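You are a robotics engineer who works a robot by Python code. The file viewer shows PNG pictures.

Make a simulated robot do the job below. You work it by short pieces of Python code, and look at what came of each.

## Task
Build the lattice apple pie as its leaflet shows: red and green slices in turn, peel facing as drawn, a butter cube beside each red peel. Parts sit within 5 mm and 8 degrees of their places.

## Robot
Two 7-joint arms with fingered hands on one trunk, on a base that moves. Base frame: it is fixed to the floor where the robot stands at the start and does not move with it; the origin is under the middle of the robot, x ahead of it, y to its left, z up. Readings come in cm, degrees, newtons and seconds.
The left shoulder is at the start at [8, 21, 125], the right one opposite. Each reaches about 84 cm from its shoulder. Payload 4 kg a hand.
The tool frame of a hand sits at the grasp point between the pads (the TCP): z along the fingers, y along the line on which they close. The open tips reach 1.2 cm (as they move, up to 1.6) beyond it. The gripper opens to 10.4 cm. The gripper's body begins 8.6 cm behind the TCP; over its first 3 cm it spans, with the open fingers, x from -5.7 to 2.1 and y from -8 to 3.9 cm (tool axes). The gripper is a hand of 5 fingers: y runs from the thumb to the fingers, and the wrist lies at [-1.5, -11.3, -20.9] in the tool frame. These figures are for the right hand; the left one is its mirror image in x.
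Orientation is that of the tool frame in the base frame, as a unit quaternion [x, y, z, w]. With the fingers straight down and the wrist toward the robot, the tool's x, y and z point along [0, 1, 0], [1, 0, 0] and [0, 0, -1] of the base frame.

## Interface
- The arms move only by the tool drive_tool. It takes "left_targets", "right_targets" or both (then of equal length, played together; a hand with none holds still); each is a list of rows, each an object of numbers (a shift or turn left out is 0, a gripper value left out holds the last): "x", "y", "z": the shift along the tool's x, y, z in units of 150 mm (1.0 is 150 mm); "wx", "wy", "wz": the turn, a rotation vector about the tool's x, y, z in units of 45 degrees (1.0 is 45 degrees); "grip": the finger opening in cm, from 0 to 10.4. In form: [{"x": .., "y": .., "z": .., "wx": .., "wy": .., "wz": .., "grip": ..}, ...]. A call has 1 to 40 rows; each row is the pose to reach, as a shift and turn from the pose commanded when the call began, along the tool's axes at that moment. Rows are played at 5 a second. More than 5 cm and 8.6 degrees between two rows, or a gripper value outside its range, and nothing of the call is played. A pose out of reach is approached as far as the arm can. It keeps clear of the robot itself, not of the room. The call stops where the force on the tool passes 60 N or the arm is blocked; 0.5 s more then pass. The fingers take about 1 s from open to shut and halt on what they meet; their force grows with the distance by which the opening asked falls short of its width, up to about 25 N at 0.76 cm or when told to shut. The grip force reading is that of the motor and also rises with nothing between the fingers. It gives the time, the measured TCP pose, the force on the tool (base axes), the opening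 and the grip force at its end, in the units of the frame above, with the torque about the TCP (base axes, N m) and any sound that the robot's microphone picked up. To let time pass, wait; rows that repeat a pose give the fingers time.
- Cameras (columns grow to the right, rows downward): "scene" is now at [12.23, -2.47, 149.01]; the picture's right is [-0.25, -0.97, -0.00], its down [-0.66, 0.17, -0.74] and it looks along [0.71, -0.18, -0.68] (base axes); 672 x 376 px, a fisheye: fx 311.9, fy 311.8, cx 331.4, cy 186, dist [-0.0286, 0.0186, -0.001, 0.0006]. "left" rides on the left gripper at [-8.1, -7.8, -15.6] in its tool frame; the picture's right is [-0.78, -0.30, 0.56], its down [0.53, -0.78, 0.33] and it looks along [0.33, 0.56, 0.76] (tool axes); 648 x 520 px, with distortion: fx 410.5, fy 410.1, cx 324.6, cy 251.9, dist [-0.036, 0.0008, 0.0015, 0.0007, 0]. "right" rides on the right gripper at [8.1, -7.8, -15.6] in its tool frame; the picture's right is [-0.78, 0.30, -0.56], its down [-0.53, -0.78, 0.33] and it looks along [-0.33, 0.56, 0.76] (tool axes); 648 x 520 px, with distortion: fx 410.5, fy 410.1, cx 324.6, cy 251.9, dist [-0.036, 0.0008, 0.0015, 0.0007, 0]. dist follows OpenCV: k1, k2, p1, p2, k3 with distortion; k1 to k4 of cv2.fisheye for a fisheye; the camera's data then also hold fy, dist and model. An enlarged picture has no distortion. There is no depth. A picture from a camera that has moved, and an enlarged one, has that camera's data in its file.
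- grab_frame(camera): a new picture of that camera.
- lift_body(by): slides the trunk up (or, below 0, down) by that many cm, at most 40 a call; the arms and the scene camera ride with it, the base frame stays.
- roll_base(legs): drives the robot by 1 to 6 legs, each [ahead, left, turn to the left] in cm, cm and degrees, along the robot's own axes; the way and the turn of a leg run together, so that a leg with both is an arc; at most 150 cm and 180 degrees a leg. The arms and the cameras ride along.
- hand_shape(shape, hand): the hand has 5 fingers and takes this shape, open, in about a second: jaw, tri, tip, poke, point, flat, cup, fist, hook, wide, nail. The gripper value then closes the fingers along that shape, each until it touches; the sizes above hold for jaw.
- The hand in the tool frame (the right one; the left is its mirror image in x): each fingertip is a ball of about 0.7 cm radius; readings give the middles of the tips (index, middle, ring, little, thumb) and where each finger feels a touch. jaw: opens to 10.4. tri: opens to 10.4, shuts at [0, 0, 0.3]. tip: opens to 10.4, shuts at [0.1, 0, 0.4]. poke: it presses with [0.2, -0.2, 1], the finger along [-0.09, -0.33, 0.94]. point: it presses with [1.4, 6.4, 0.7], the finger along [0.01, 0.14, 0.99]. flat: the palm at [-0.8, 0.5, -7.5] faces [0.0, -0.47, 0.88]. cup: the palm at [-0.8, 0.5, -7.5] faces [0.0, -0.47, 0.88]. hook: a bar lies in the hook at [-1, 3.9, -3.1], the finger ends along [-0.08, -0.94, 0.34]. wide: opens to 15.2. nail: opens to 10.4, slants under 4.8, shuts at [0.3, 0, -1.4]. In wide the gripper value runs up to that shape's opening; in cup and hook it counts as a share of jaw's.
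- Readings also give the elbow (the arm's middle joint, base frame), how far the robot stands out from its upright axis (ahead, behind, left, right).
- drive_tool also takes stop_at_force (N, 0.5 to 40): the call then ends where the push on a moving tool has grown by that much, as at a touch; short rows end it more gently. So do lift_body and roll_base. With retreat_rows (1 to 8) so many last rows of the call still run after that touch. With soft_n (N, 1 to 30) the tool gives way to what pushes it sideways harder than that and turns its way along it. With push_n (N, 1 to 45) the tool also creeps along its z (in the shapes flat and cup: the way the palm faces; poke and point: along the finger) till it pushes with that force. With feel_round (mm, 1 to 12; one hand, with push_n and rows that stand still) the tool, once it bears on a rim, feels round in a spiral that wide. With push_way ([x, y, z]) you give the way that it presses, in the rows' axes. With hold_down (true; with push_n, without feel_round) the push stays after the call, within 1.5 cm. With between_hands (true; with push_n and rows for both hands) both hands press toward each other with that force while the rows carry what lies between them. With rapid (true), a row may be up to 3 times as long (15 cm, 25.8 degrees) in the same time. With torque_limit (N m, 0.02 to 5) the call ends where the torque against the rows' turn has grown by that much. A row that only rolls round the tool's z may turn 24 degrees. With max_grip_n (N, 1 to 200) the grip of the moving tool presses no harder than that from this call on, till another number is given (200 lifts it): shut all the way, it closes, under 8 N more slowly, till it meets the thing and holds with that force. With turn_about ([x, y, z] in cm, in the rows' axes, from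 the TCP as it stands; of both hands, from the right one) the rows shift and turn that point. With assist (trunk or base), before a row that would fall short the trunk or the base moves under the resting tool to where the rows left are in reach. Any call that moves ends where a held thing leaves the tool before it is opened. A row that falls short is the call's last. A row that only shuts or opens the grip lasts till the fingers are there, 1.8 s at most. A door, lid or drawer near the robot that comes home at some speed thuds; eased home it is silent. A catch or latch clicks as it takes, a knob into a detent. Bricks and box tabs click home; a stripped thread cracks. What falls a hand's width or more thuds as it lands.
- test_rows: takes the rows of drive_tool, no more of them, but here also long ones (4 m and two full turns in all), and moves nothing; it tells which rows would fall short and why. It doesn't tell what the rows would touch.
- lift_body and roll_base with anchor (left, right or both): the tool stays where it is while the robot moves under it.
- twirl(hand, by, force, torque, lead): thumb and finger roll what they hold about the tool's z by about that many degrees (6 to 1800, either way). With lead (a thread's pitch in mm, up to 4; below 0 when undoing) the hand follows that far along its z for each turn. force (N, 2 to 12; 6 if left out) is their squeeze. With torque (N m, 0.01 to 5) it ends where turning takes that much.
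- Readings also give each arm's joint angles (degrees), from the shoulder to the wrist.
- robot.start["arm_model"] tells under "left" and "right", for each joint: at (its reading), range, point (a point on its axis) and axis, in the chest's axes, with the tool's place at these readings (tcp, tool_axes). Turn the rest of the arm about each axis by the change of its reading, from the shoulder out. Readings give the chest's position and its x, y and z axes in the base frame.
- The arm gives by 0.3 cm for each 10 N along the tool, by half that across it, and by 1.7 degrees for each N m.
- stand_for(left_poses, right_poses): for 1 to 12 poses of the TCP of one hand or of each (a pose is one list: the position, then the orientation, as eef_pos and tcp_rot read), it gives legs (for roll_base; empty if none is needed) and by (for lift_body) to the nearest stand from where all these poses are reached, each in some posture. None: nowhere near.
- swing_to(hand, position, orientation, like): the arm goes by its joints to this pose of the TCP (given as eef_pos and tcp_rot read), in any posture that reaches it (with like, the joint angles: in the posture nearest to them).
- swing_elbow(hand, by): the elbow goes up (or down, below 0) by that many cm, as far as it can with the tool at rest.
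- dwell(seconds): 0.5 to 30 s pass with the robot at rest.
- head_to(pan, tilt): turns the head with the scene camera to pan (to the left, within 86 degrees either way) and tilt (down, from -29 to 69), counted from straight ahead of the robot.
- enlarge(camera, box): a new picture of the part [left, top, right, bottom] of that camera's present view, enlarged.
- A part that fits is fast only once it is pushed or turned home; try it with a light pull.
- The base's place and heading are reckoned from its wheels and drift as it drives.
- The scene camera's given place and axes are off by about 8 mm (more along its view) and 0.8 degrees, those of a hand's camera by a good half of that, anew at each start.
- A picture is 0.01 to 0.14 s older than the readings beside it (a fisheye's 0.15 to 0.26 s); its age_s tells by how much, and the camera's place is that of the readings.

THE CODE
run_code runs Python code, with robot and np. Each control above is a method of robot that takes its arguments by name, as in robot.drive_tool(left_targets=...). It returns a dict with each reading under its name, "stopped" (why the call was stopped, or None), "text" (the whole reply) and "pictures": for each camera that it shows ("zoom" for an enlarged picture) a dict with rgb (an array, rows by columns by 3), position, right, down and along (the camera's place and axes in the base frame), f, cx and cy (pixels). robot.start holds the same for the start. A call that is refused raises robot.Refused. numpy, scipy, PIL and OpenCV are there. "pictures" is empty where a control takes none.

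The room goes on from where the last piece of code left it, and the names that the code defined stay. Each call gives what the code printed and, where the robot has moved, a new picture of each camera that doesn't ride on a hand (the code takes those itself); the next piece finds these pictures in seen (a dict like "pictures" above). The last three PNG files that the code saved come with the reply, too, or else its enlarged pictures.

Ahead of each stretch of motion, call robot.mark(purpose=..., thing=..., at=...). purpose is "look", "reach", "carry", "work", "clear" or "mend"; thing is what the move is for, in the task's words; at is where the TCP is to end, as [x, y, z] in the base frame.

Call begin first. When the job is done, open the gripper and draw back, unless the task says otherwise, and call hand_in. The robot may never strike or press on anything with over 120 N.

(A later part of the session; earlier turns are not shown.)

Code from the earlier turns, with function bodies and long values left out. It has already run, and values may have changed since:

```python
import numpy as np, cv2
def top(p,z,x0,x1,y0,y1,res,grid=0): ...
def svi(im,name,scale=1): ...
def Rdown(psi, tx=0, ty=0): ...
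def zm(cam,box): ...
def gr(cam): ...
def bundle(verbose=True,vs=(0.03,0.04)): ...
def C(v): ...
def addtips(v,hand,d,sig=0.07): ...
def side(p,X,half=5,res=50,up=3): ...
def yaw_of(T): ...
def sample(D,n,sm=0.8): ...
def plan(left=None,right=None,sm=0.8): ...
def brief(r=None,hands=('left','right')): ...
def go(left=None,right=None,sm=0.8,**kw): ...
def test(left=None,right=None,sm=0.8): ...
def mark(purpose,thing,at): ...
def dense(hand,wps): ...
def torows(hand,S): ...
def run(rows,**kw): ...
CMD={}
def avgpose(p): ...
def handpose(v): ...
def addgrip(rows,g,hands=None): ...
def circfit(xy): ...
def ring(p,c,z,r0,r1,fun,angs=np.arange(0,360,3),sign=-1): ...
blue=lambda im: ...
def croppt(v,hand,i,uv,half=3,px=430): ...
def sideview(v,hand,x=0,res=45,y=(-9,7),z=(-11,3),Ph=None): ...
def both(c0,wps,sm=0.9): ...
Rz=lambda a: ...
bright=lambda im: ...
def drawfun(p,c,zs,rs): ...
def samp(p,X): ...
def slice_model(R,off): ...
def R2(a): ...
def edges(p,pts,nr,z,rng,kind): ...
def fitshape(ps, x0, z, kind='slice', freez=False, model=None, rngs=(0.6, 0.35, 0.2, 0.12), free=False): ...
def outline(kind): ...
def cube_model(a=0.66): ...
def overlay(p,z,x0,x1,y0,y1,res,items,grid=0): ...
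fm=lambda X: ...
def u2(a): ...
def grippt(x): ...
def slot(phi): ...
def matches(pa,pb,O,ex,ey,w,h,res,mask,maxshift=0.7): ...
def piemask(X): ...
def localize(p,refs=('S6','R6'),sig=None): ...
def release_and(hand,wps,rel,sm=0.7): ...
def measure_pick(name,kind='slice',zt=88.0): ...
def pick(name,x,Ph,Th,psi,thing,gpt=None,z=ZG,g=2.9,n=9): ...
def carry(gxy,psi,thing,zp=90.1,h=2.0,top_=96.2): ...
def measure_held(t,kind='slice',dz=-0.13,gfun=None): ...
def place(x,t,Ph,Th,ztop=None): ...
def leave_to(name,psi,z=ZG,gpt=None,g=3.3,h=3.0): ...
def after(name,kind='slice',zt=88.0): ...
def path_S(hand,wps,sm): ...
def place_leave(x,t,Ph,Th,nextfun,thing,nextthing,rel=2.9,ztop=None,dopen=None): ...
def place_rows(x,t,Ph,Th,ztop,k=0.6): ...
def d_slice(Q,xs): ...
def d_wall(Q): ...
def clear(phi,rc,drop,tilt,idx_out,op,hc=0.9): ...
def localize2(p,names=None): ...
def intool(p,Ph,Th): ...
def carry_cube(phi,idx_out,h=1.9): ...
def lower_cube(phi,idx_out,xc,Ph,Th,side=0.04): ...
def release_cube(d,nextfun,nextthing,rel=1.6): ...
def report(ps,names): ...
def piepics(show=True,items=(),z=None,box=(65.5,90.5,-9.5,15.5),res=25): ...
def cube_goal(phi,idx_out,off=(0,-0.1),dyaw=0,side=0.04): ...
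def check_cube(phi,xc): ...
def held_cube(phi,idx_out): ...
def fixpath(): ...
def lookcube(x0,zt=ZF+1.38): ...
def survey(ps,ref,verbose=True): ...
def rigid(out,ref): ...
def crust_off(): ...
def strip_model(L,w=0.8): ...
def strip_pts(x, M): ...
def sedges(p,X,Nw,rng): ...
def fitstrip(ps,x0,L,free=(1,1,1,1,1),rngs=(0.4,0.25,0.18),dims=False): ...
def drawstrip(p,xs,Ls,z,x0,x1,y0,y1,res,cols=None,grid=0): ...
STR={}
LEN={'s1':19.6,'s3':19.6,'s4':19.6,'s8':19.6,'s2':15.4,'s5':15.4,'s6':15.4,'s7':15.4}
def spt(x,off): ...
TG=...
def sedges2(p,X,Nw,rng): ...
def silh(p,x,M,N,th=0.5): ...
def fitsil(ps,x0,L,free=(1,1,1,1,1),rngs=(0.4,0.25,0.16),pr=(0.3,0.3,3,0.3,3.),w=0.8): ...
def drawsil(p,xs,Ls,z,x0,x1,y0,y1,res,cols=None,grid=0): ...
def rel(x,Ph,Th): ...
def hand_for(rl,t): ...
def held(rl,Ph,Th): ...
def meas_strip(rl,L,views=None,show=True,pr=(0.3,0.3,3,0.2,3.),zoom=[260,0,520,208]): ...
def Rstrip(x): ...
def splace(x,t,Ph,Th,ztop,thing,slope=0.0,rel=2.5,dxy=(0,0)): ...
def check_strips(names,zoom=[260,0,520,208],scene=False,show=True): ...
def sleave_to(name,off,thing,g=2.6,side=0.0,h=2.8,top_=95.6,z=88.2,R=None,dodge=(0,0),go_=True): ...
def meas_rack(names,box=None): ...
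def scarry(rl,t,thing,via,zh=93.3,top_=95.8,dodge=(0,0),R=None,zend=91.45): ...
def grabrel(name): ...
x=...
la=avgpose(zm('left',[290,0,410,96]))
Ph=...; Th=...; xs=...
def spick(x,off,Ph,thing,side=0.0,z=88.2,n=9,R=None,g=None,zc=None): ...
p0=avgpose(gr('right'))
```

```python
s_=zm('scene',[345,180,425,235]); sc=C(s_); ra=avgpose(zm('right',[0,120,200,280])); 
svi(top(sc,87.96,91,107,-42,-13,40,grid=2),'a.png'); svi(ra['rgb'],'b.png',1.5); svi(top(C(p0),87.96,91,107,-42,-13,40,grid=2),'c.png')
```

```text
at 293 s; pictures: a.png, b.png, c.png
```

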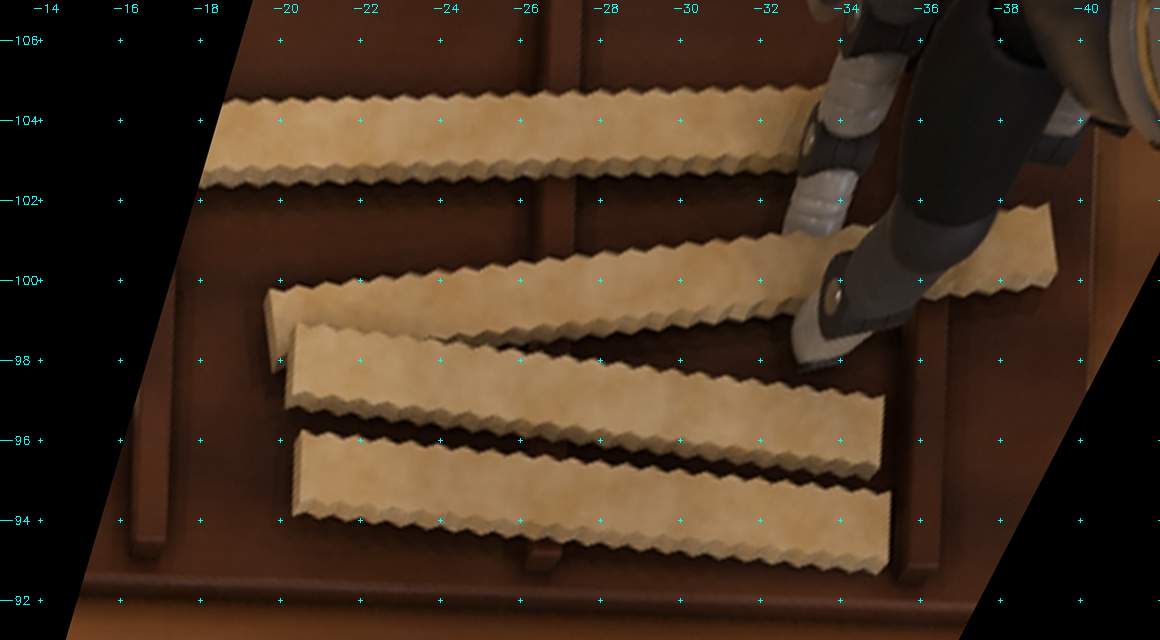

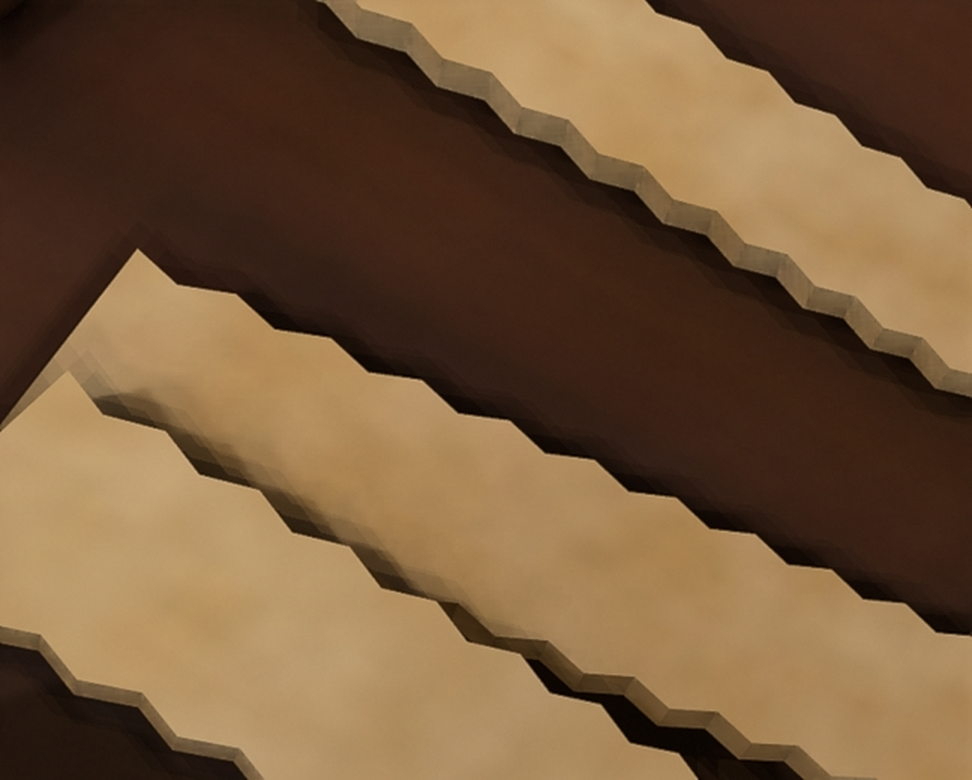

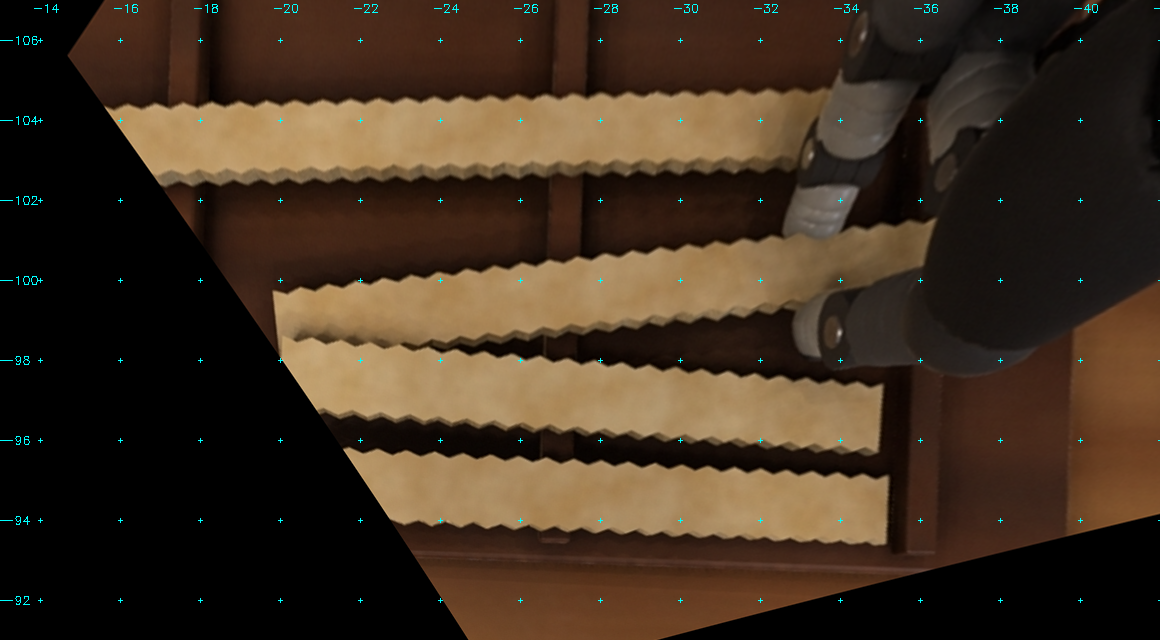

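```python
y0=yaw_of(CMD['right'][1])
mark('carry','long pastry strip',[82.2,5.3,91.9])
go(right=[dict(d=[0.1,0,0.03],R=Rdown(y0-6),w=3),dict(d=[0,0,1.2],v=1.0),dict(d=[-0.3,0.3,2.6],v=1.8)],sm=0.5,max_grip_n=11)
p=avgpose(gr('right')); q=C(p); Ph,Th=handpose(p); print(Ph,yaw_of(Th)); svi(p['rgb'],'a.png',1.3)
s_=zm('scene',[335,170,435,245]); sc=C(s_); lq=C(avgpose(zm('left',[170,0,290,96])))
svi(np.vstack([top(a,91.7,95,106,-42,-16,40,grid=2) for a in (q,sc,lq)]),'b.png')
```

```text
t 294.6 stopped: None []
right [100.35 -33.47  91.89] yaw -7.8 z-axis [ 0.2 -0.3] F [-0.11 -0.26 -1.4 ] open 0.88 grip 11.0 q [48.6, 63.3, -73.4, 63.3, 45.9, -56.2, 21.4] elbow [ 59. -40. 111.]
   tips [[0.05, 1.29, 0.51], [-0.84, -0.14, -5.94], [0.15, -1.41, 0.32]] {'right_touch': [[0.08, 0.92, 0.4], None, None, None, [0.04, -0.86, 0.27]]}
   meas-cmd [ 0.08  0.27 -0.07] [-0.3  -0.2   0.04]
[100.34 -33.51  91.96] -7.686752106230498
at 295 s; pictures: scene, a.png, b.png
```

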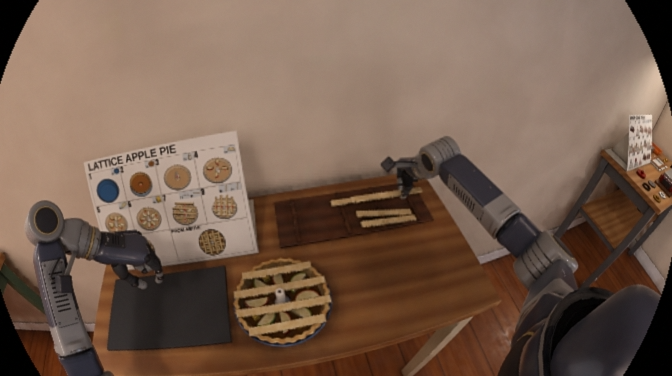

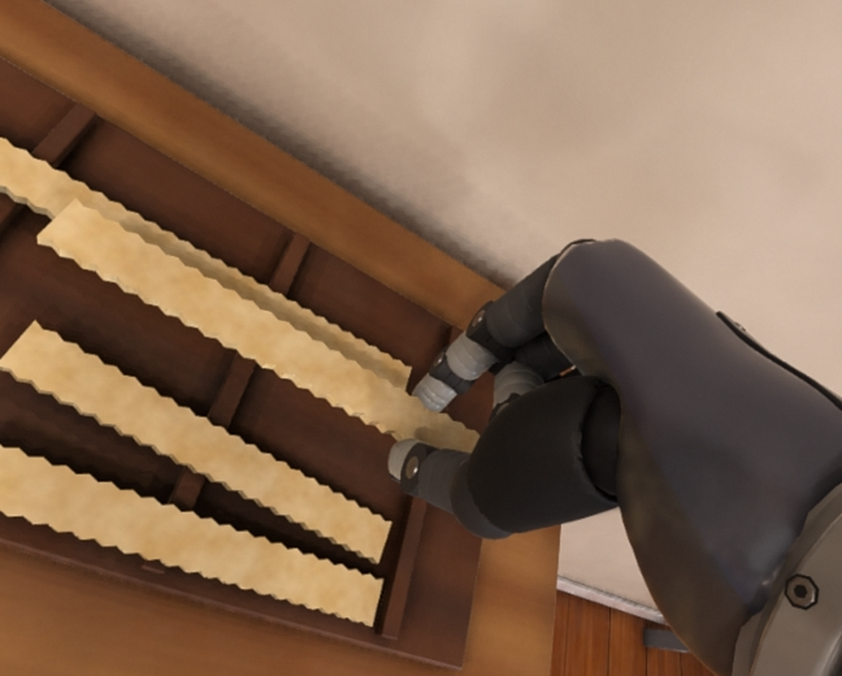

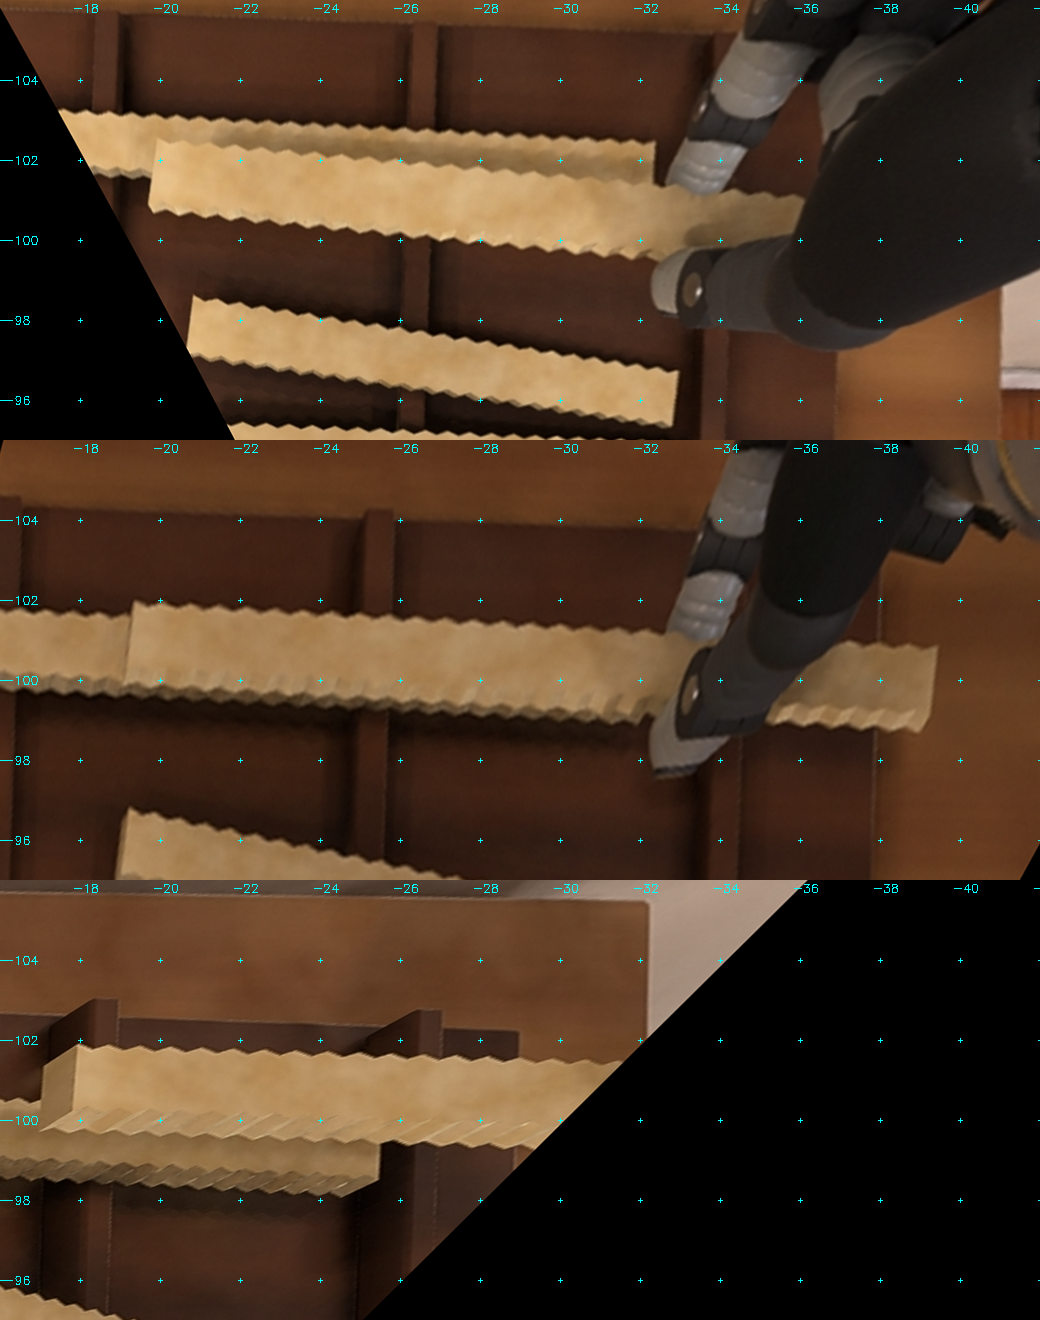

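```python
x0=np.array([100.95,-29.2,-5.0,91.5,-3.5])
xf,info=fitsil([q,sc,lq],x0,19.6,rngs=(0.5,0.3,0.2,0.16)); print(xf,info); rl=rel(xf,Ph,Th); print(rl)
STR['s5']=np.array([97.1,-27.8,-7.,87.94,5.1])
for k in ('s5','s6'): STR[k],info=fitstrip([q,sc],STR[k],LEN[k],free=(1,1,1,0,0),rngs=(0.6,0.4,0.25,0.18)); print(k,STR[k],info)
svi(np.vstack([drawsil(a,[xf],[19.6],91.7,95,106,-42,-16,30,grid=2) for a in (q,sc,lq)]),'b.png')
svi(np.vstack([drawstrip(a,[STR['s5'],STR['s6']],[15.4]*2,87.96,91,101,-40,-16,40,grid=2) for a in (q,sc)]),'a.png')
```

```text
[100.9  -29.36  -7.14  91.49  -3.45] [(181, 14), (204, 28), (141, 11)]
[ 0.    4.18  0.54 -0.47 -3.45]
s5 [ 97.71 -27.8   -7.22  87.94   5.1 ] [(184, 28), (184, 28)]
s6 [ 94.72 -28.02  -2.01  87.88   4.92] [(169, 14), (184, 28)]
at 295 s; pictures: b.png, a.png
```

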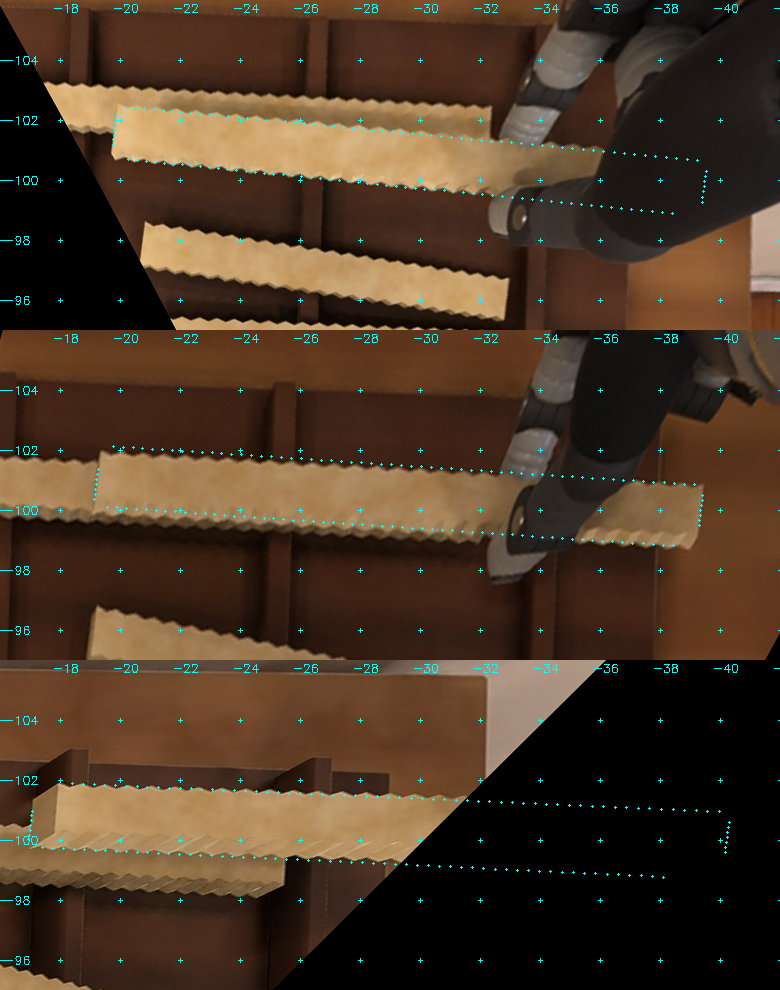

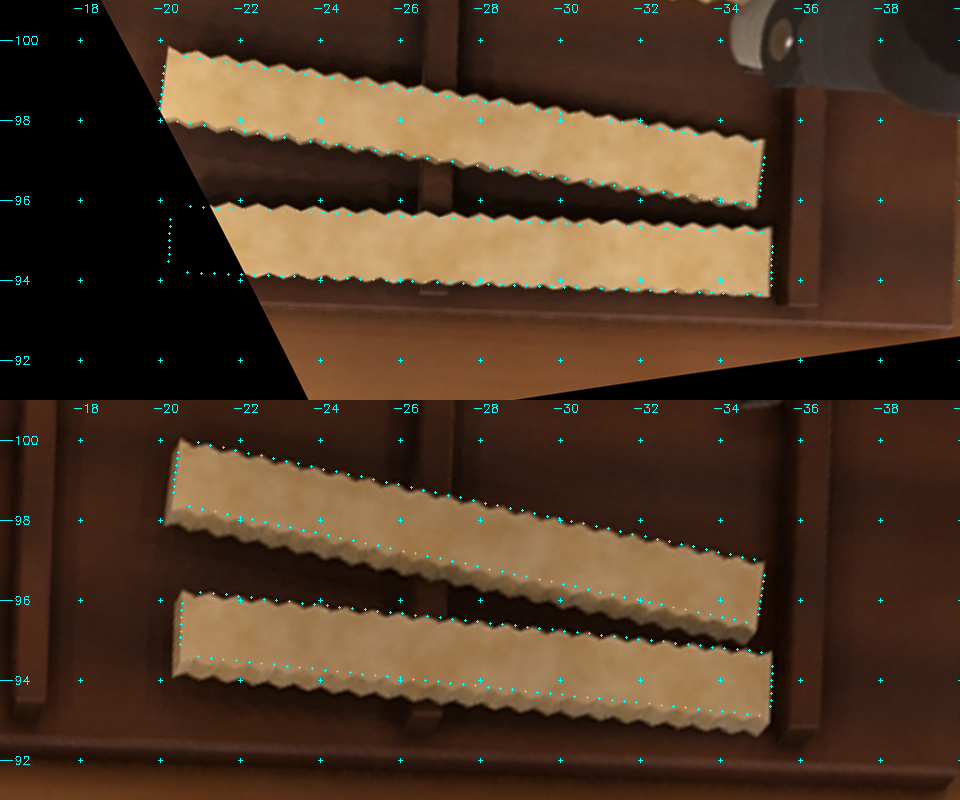

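```python
def scarry2(rl,t,thing,ty=3.5,zh=93.9,top_=97.0,lift=True,zend=91.95):
    gxy,psi=hand_for(rl,t); P0,T0=CMD['right']; y0=yaw_of(T0); d=gxy-P0[:2]
    wp=([dict(d=[0,0,2.4],v=1.3)] if lift else [])+[dict(p=np.r_[P0[:2]+0.1*d,95.0],R=Rdown(y0+0.1*(psi-y0),0,0.5*ty),v=2.6,w=5),dict(p=np.r_[P0[:2]+0.5*d,top_],R=Rdown(y0+0.55*(psi-y0),0,ty),w=6.5),dict(p=np.r_[P0[:2]+0.9*d,top_],R=Rdown(y0+0.96*(psi-y0),0,ty),w=6.5),dict(p=np.r_[gxy,top_-0.2],R=Rdown(psi,0,ty),v=2.2,w=3),dict(p=np.r_[gxy,zh],v=1.4)]
    rows=plan(right=wp,sm=0.8); tr=robot.test_rows(**rows)['text']; print(len(rows['right_targets']),tr[:200])
    if not tr.startswith('every'): return None
    mark('carry',thing,np.r_[gxy,zend]); return run(rows)
if scarry2(rl,TG['in_left'],'long pastry strip',lift=False):
    rl2=rl.copy(); rl2[3]=-0.25; rl2[4]=-0.5
    x,Ph,Th,q,lq=meas_strip(rl2,19.6,zoom=[260,0,540,224]); svi(gr('right')['rgb'],'b.png',1.3)
```

```text
22 every row is in reach
right fingertips at the last pose, as now bent (base frame): [[78.2, -25.1, 93.2], [78.9, -27.0, 99.5], [80.3, -27.8, 100.0], [81.4, -28.4, 100.4], [77.2, -27.6, 93.4]]
t 300.0 stopped: None []
right [81.91  5.33 93.66] yaw 89.4 z-axis [-3.5 -0.2] F [-0.49  0.66  0.  ] open 0.89 grip 11.0 q [21.0, 62.4, -77.0, 77.5, 85.9, -68.3, -40.6] elbow [ 67. -30. 111.]
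   tips [[0.05, 1.29, 0.51], [-0.84, -0.14, -5.94], [-0.03, -1.43, 0.29]] {'right_touch': [[0.03, 0.88, 0.45], None, None, None, [0.07, -0.87, 0.3]]}
   meas-cmd [-0.14  0.07 -0.24] [-0.24 -0.04 -0.04]
landmarks right 8 261 353 [ 0.22 -0.09  0.04 -0.04 -0.    0.05]
landmarks left 8 288 403 [ 0.02 -0.02  0.09  0.03 -0.08  0.01]
hand [82.03  5.58 93.72] 89.41730307929195 expected [77.84  5.63 89.96 93.47 -0.5 ]
right only (array([77.85,  5.59, 91.89, 93.47, -0.5 ]), [(174, 14)])
both [77.78  5.55 91.1  93.51 -1.58] [(174, 14), (188, 28)] rel [-0.08  4.24  1.69 -0.21 -1.58]
at 300 s; pictures: scene, a.png, b.png
```

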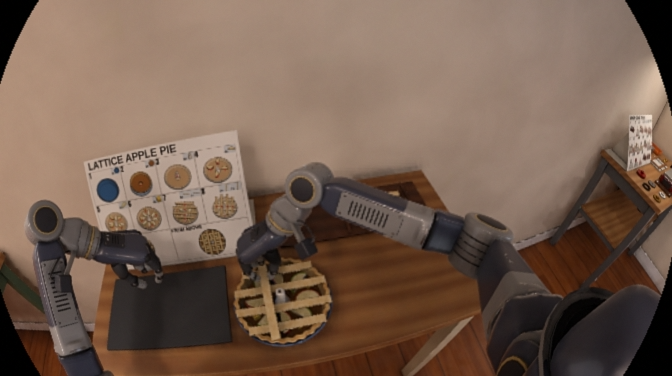

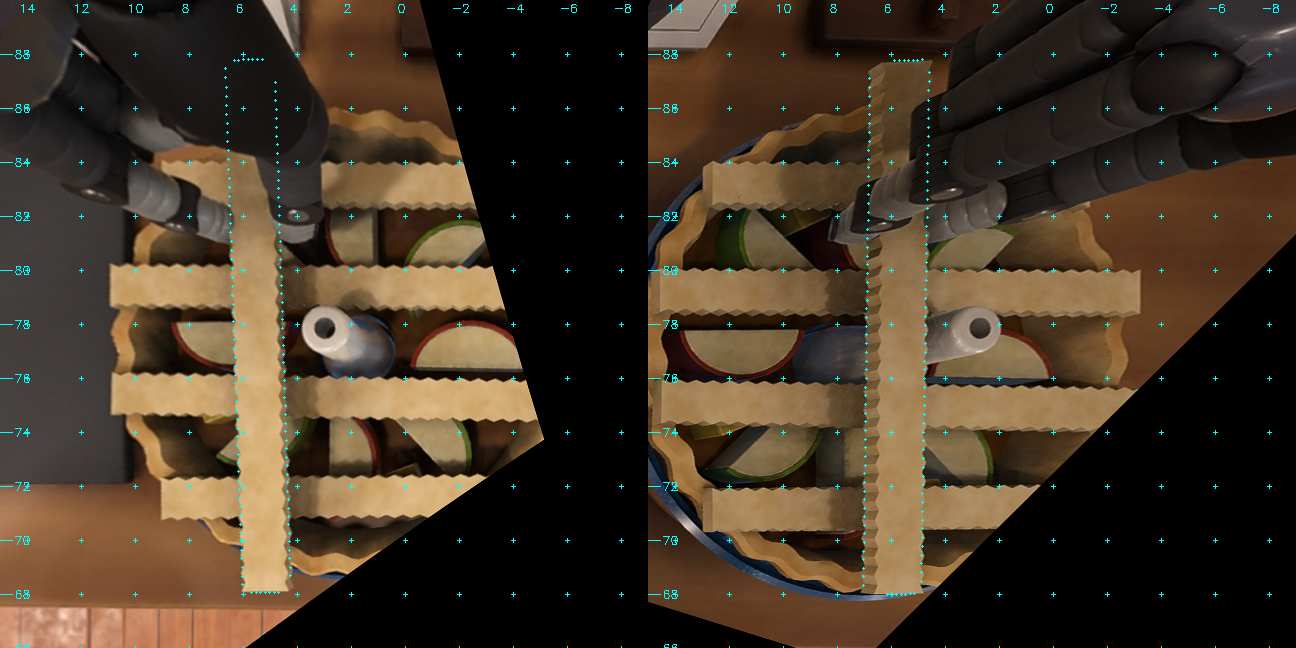

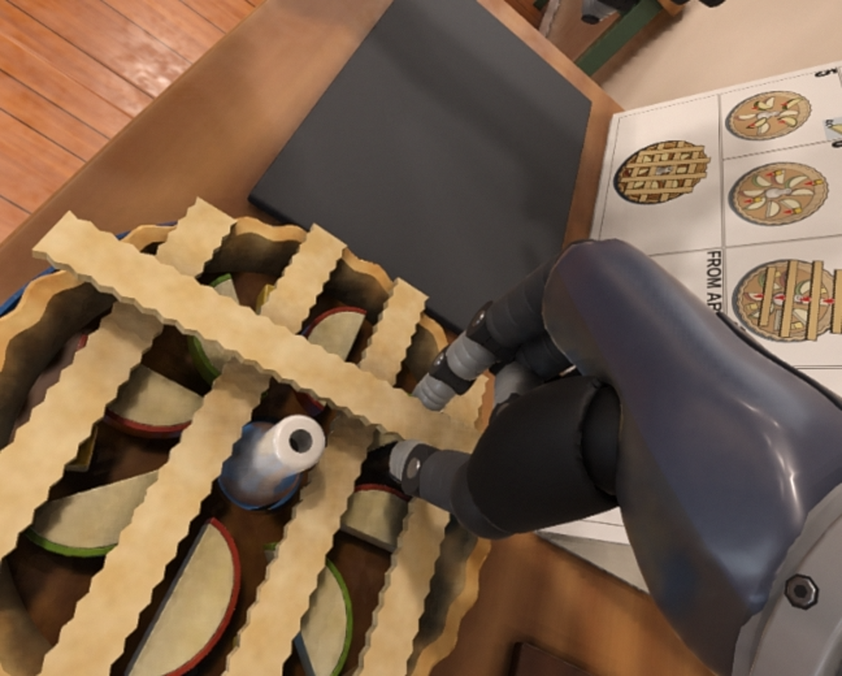

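```python
sc=C(localize2(zm('scene',[230,238,340,352])))
x3,info=fitsil([q,lq,sc],x,19.6); print(x3,info); print(fitsil([sc],x,19.6,free=(1,1,1,0,0)))
svi(drawsil(sc,[x3],[19.6],x3[3],66,90,-9,15,35,grid=2),'b.png')
if abs(x3[:2]-x[:2]).max()<0.12 and abs(x3[2]-x[2])<1:
    splace(x3,TG['in_left']+[0,0,0.4],Ph,Th,91.83,'long pastry strip',slope=-0.3,rel=2.4,dxy=(0.05,0.0))
    xs1,ps=check_strips(['in_far','out_far','in_left'],scene=True)
```

```text
landmarks scene 8 279 373 [-0.05 -0.01 -0.01  0.01  0.01  0.  ]
[77.79  5.56 91.19 93.52 -1.6 ] [(173, 14), (187, 28), (208, 14)]
(array([77.8 ,  5.59, 91.26, 93.51, -1.58]), [(209, 14)])
hand to [82.15  5.27 91.94]
t 302.5 stopped: None []
right [82.26  5.24 91.72] yaw 88.6 z-axis [-4.7 -0.2] F [0.29 0.34 0.5 ] open 2.49 grip 0.1 q [20.9, 60.6, -77.3, 74.9, 85.9, -67.8, -42.4] elbow [ 67. -30. 110.]
   tips [[0.06, 1.97, 0.46], [-0.83, -0.41, -4.87], [-0.06, -1.91, 0.29]] {}
   meas-cmd [ 0.11 -0.03 -0.22] [-0.26 -0.06 -0.05]
landmarks scene 8 285 374 [-0.06 -0.01 -0.01  0.01 -0.   -0.01]
landmarks left 8 238 346 [ 0.03 -0.02  0.06  0.04 -0.03 -0.04]
in_far error [-0.07  0.07 -0.64] z,slope [91.15 -0.69] [(204, 28), (210, 28)]
out_far error [ 0.04 -0.02 -0.17] z,slope [91.19  0.65] [(99, 28), (79, 14)]
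in_left error [-0.01 -0.11  0.2 ] z,slope [91.72 -0.15] [(217, 14), (190, 27)]
at 302 s; pictures: scene, b.png, a.png
```

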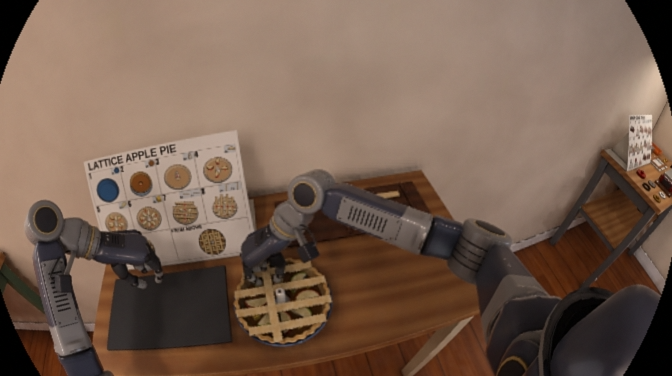

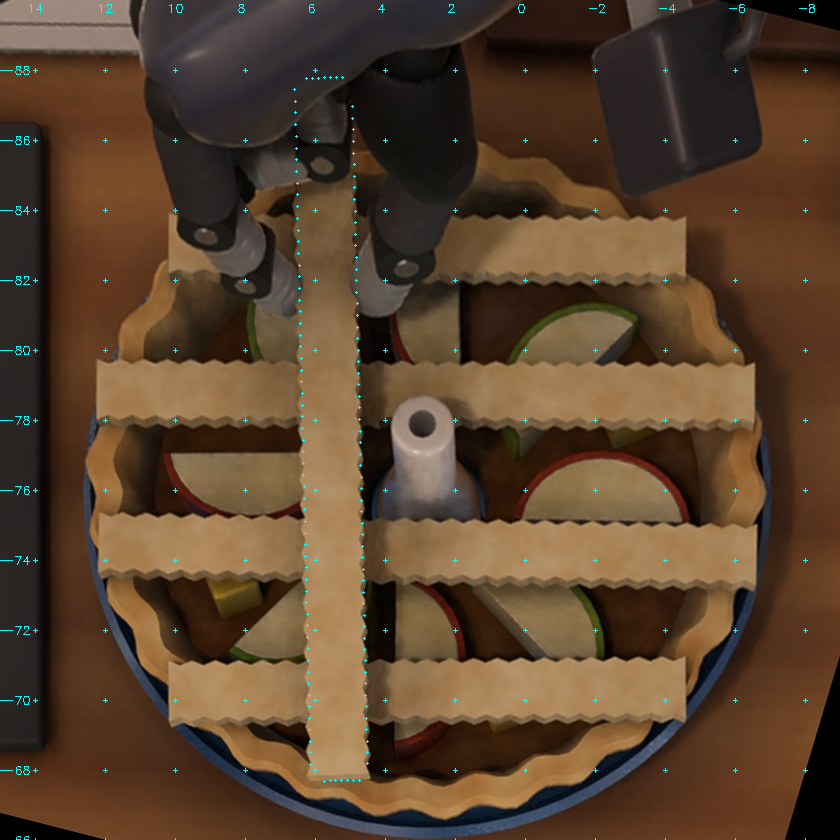

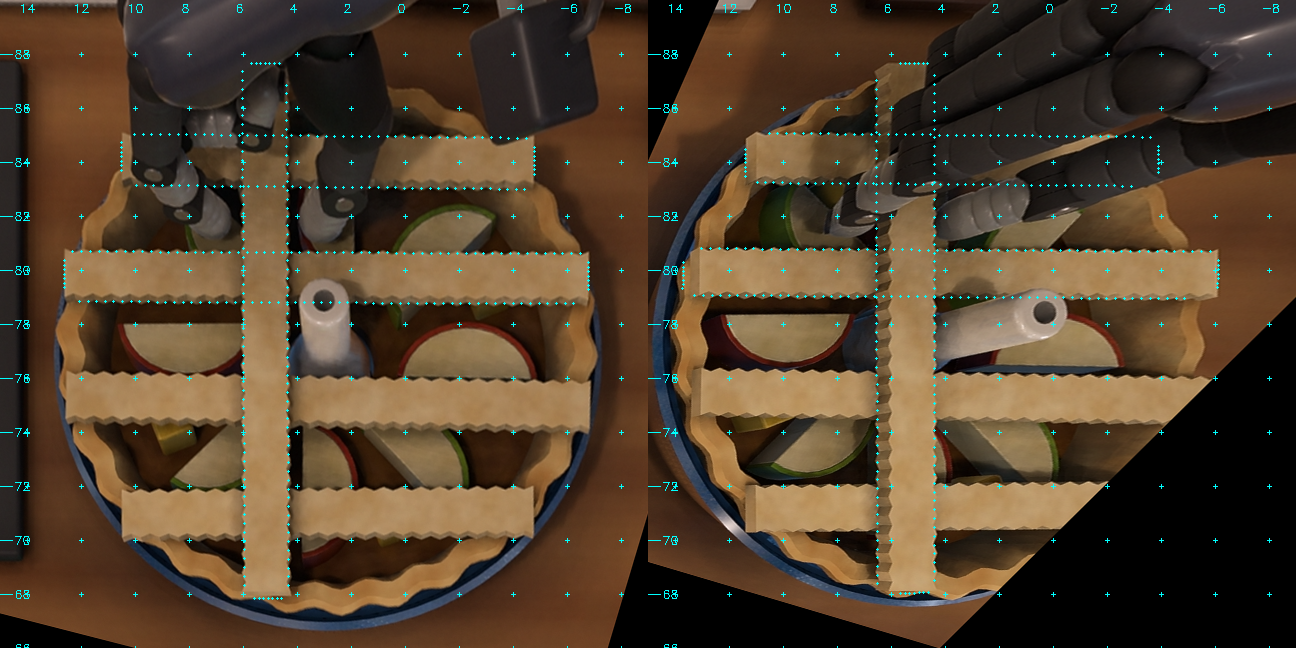

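```python
STR['s3']=np.array([103.78,-24.48,1.36,87.98,0.0])
if sleave_to('s3',-4.4,'long pastry strip',g=2.8,side=0.0,dodge=np.array([0.3,0]),top_=95.0):
    xs,Ph,Th=meas_rack(['s3','s5'])
    xs1,ps=check_strips(['in_near','in_far','out_near','out_far','in_left'],scene=True)
```

```text
17 every row is in reach
right fingertips at the last pose, as now bent (base frame): [[86.8, -67.2, 90.7], [84.2, -67.1, 95.9], [83.4, -68.6, 96.8], [82.8, -69.6, 97.4], [83.0, -65.8, 90.7]]
t 306.4 stopped: None []
right [103.83 -29.06  91.06] yaw 1.4 z-axis [-0.1  0.2] F [ 0.32  0.78 -0.9 ] open 2.6 grip 0.0 q [38.9, 65.2, -71.5, 52.4, 53.3, -51.7, 10.3] elbow [ 63. -38. 112.]
   tips [[-0.08, 2.2, 0.38], [-0.81, -0.5, -4.66], [0.08, -2.13, 0.25]] {}
   meas-cmd [-0.05 -0.18  0.06] [0.22 0.13 0.04]
hand [103.8  -29.05  91.02] 1.3746824851951644
s3 [104.08 -24.54  -3.06  87.98   0.  ] was [103.78 -24.48   1.36  87.98   0.  ] [(199, 14)]
s5 [ 97.64 -27.79  -7.32  87.94   5.1 ] was [ 97.71 -27.8   -7.22  87.94   5.1 ] [(172, 20)]
landmarks scene 8 321 411 [-0.07 -0.01  0.01  0.01  0.   -0.01]
landmarks left 8 301 389 [-0.   -0.05  0.03 -0.01 -0.05  0.  ]
in_near error [ 0.06 -0.   -1.24] z,slope [91.16 -0.42] [(216, 28), (212, 14)]
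in_far error [-0.07  0.07 -0.6 ] z,slope [91.14 -0.63] [(205, 28), (210, 28)]
out_near error [0.05 0.03 0.01] z,slope [91.26 -1.37] [(165, 28), (134, 14)]
out_far error [-0.01 -0.01 -0.32] z,slope [91.25  0.15] [(166, 28), (165, 28)]
in_left error [ 0.   -0.1   0.33] z,slope [91.72 -0.16] [(234, 28), (229, 28)]
at 306 s; pictures: scene, b.png, a.png
```

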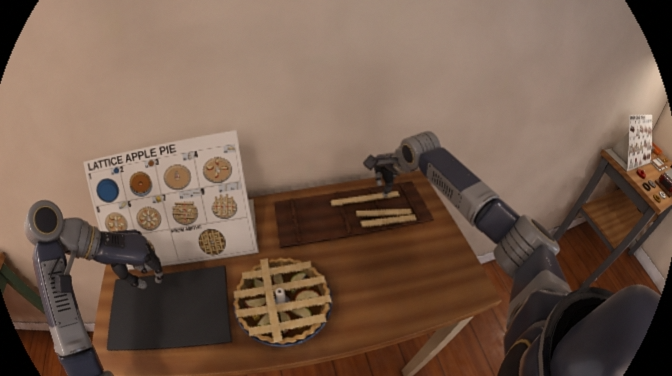

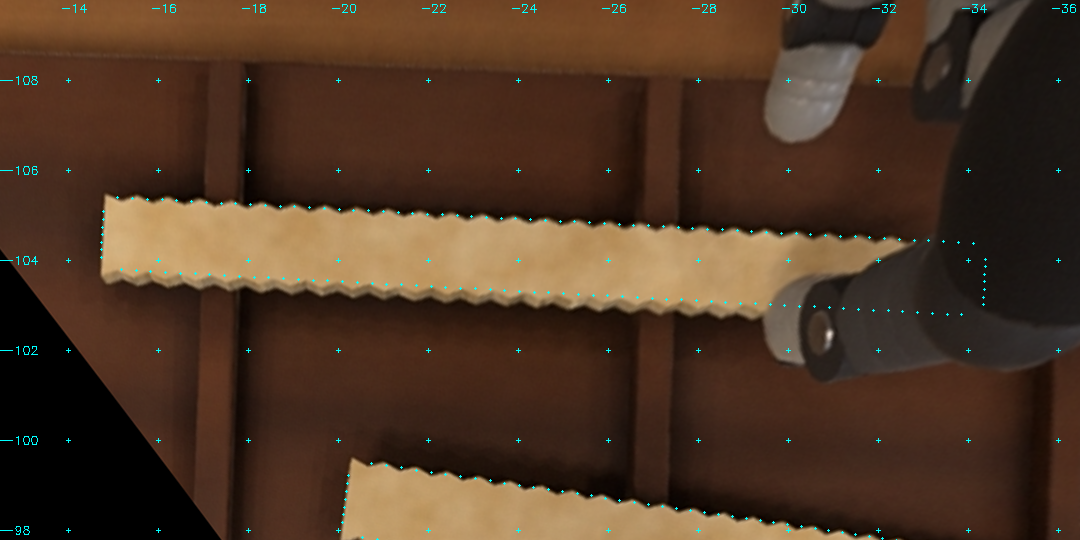

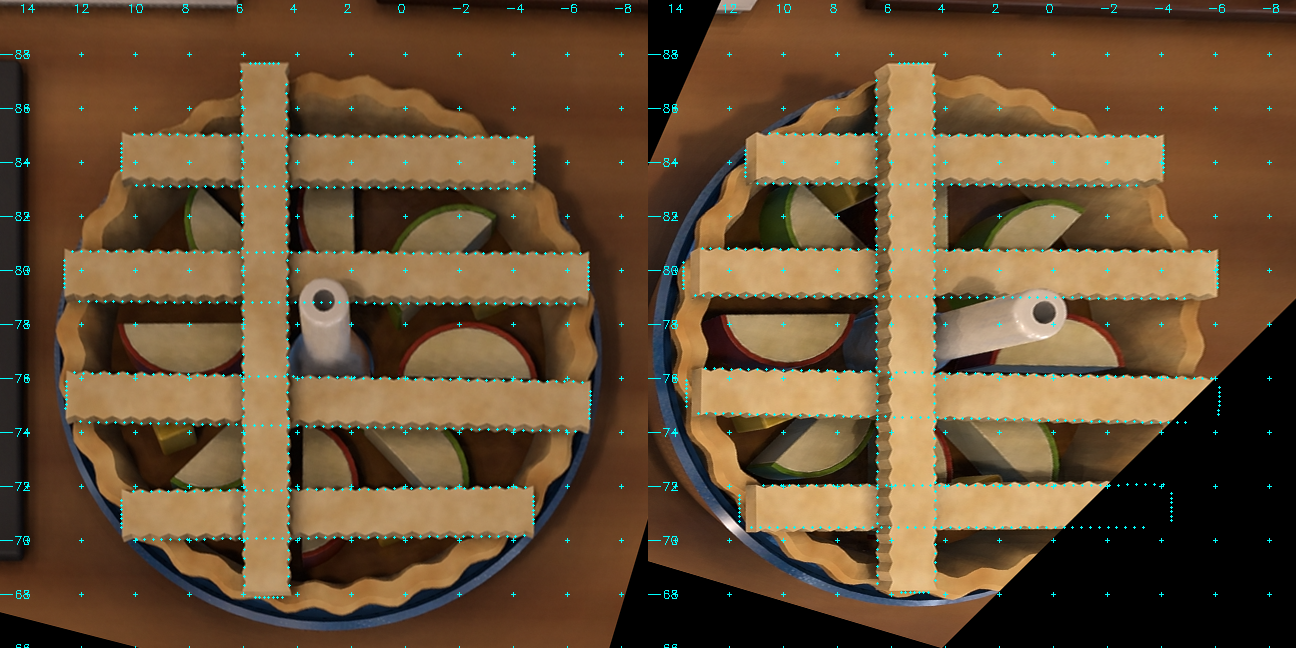

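```python
STR['s3']=xs[0]; STR['s5']=xs[1]
ok=spick(STR['s3'],-4.4,Ph,'long pastry strip',side=0.03,n=11,z=88.17)
rl=grabrel('s3')
```

```text
t 309.7 stopped: None []
right [103.94 -28.89  88.36] yaw -3.0 z-axis [-0.  -0.4] F [0.64 0.81 0.1 ] open 1.41 grip 10.9 q [37.4, 62.8, -72.5, 50.8, 47.4, -49.4, 17.4] elbow [ 63. -37. 111.]
   tips [[0.14, 1.38, 0.36], [-0.79, -0.26, -5.85], [0.01, -1.37, 0.31]] {'right_touch': [[0.08, 0.97, 0.41], None, None, None, [-0.04, -0.79, 0.32]]}
   meas-cmd [0.06 0.04 0.19] [-0.41  0.01  0.08]
PICK OK
hand [103.94 -28.88  88.3 ] strip [104.22 -24.35  -1.71  87.98   0.  ] [(195, 14)] rel [ 0.05  4.54  1.29 -0.32  0.  ]
at 310 s; pictures: scene, b.png
```

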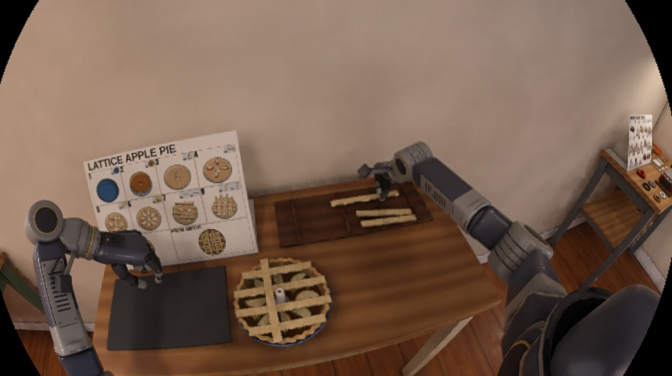

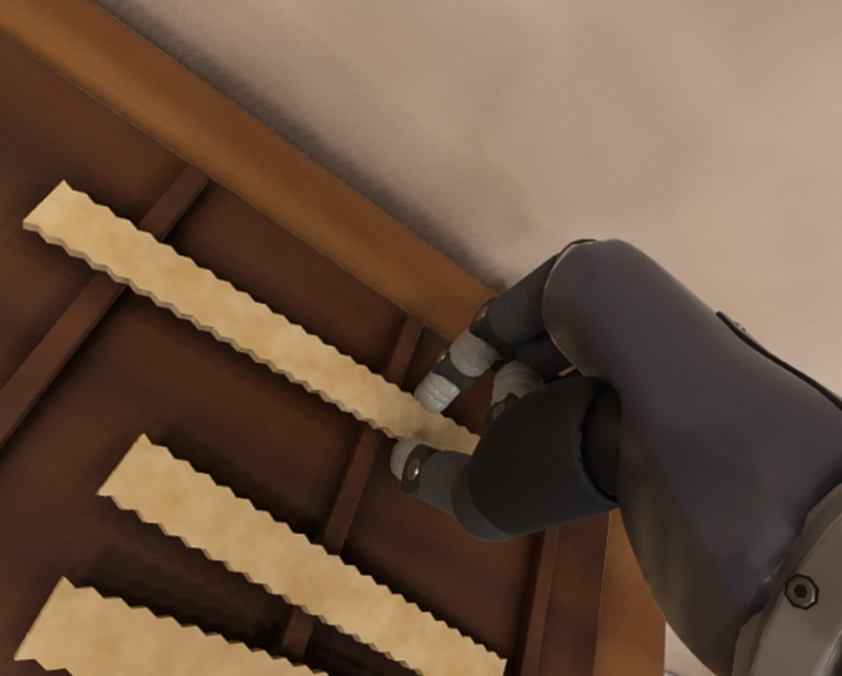

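```python
mark('carry','long pastry strip',[82.3,0.5,91.9])
go(right=[dict(d=[0,0,1.5],v=1.2),dict(d=[-0.6,0.6,2.3],v=2)],sm=0.6)
p=avgpose(gr('right')); q=C(p); Ph,Th=handpose(p); print(Ph,yaw_of(Th)); svi(p['rgb'],'a.png',1.3)
s_=zm('scene',[320,165,420,240]); sc=C(s_); lq=C(avgpose(zm('left',[160,0,290,104])))
x0=held(rl,Ph,Th); x0[4]=-3.5; x0[3]-=0.15
xf,info=fitsil([q,sc,lq],x0,19.6,rngs=(0.5,0.3,0.2,0.16)); print(xf,info); rl=rel(xf,Ph,Th); print(rl)
svi(np.vstack([drawsil(a,[xf],[19.6],xf[3],98,108,-36,-12,35,grid=2) for a in (q,sc,lq)]),'b.png')
```

```text
t 311.1 stopped: None []
right [103.24 -28.23  92.08] yaw -3.0 z-axis [ 0.1 -0.3] F [-0.97  0.25 -0.3 ] open 1.41 grip 11.5 q [39.4, 65.6, -72.9, 57.2, 47.8, -54.8, 20.7] elbow [ 63. -38. 112.]
   tips [[0.14, 1.38, 0.36], [-0.84, -0.23, -5.84], [0.01, -1.37, 0.31]] {'right_touch': [[0.16, 0.99, 0.43], None, None, None, [-0.03, -0.85, 0.38]]}
   meas-cmd [-0.03  0.11  0.11] [-0.32 -0.05  0.08]
[103.29 -28.19  92.07] -3.0045284378572825
[103.46 -23.74  -0.23  91.4   -3.89] [(186, 14), (200, 28), (192, 14)]
[-0.06  4.45  2.77 -0.67 -3.89]
at 311 s; pictures: scene, a.png, b.png
```

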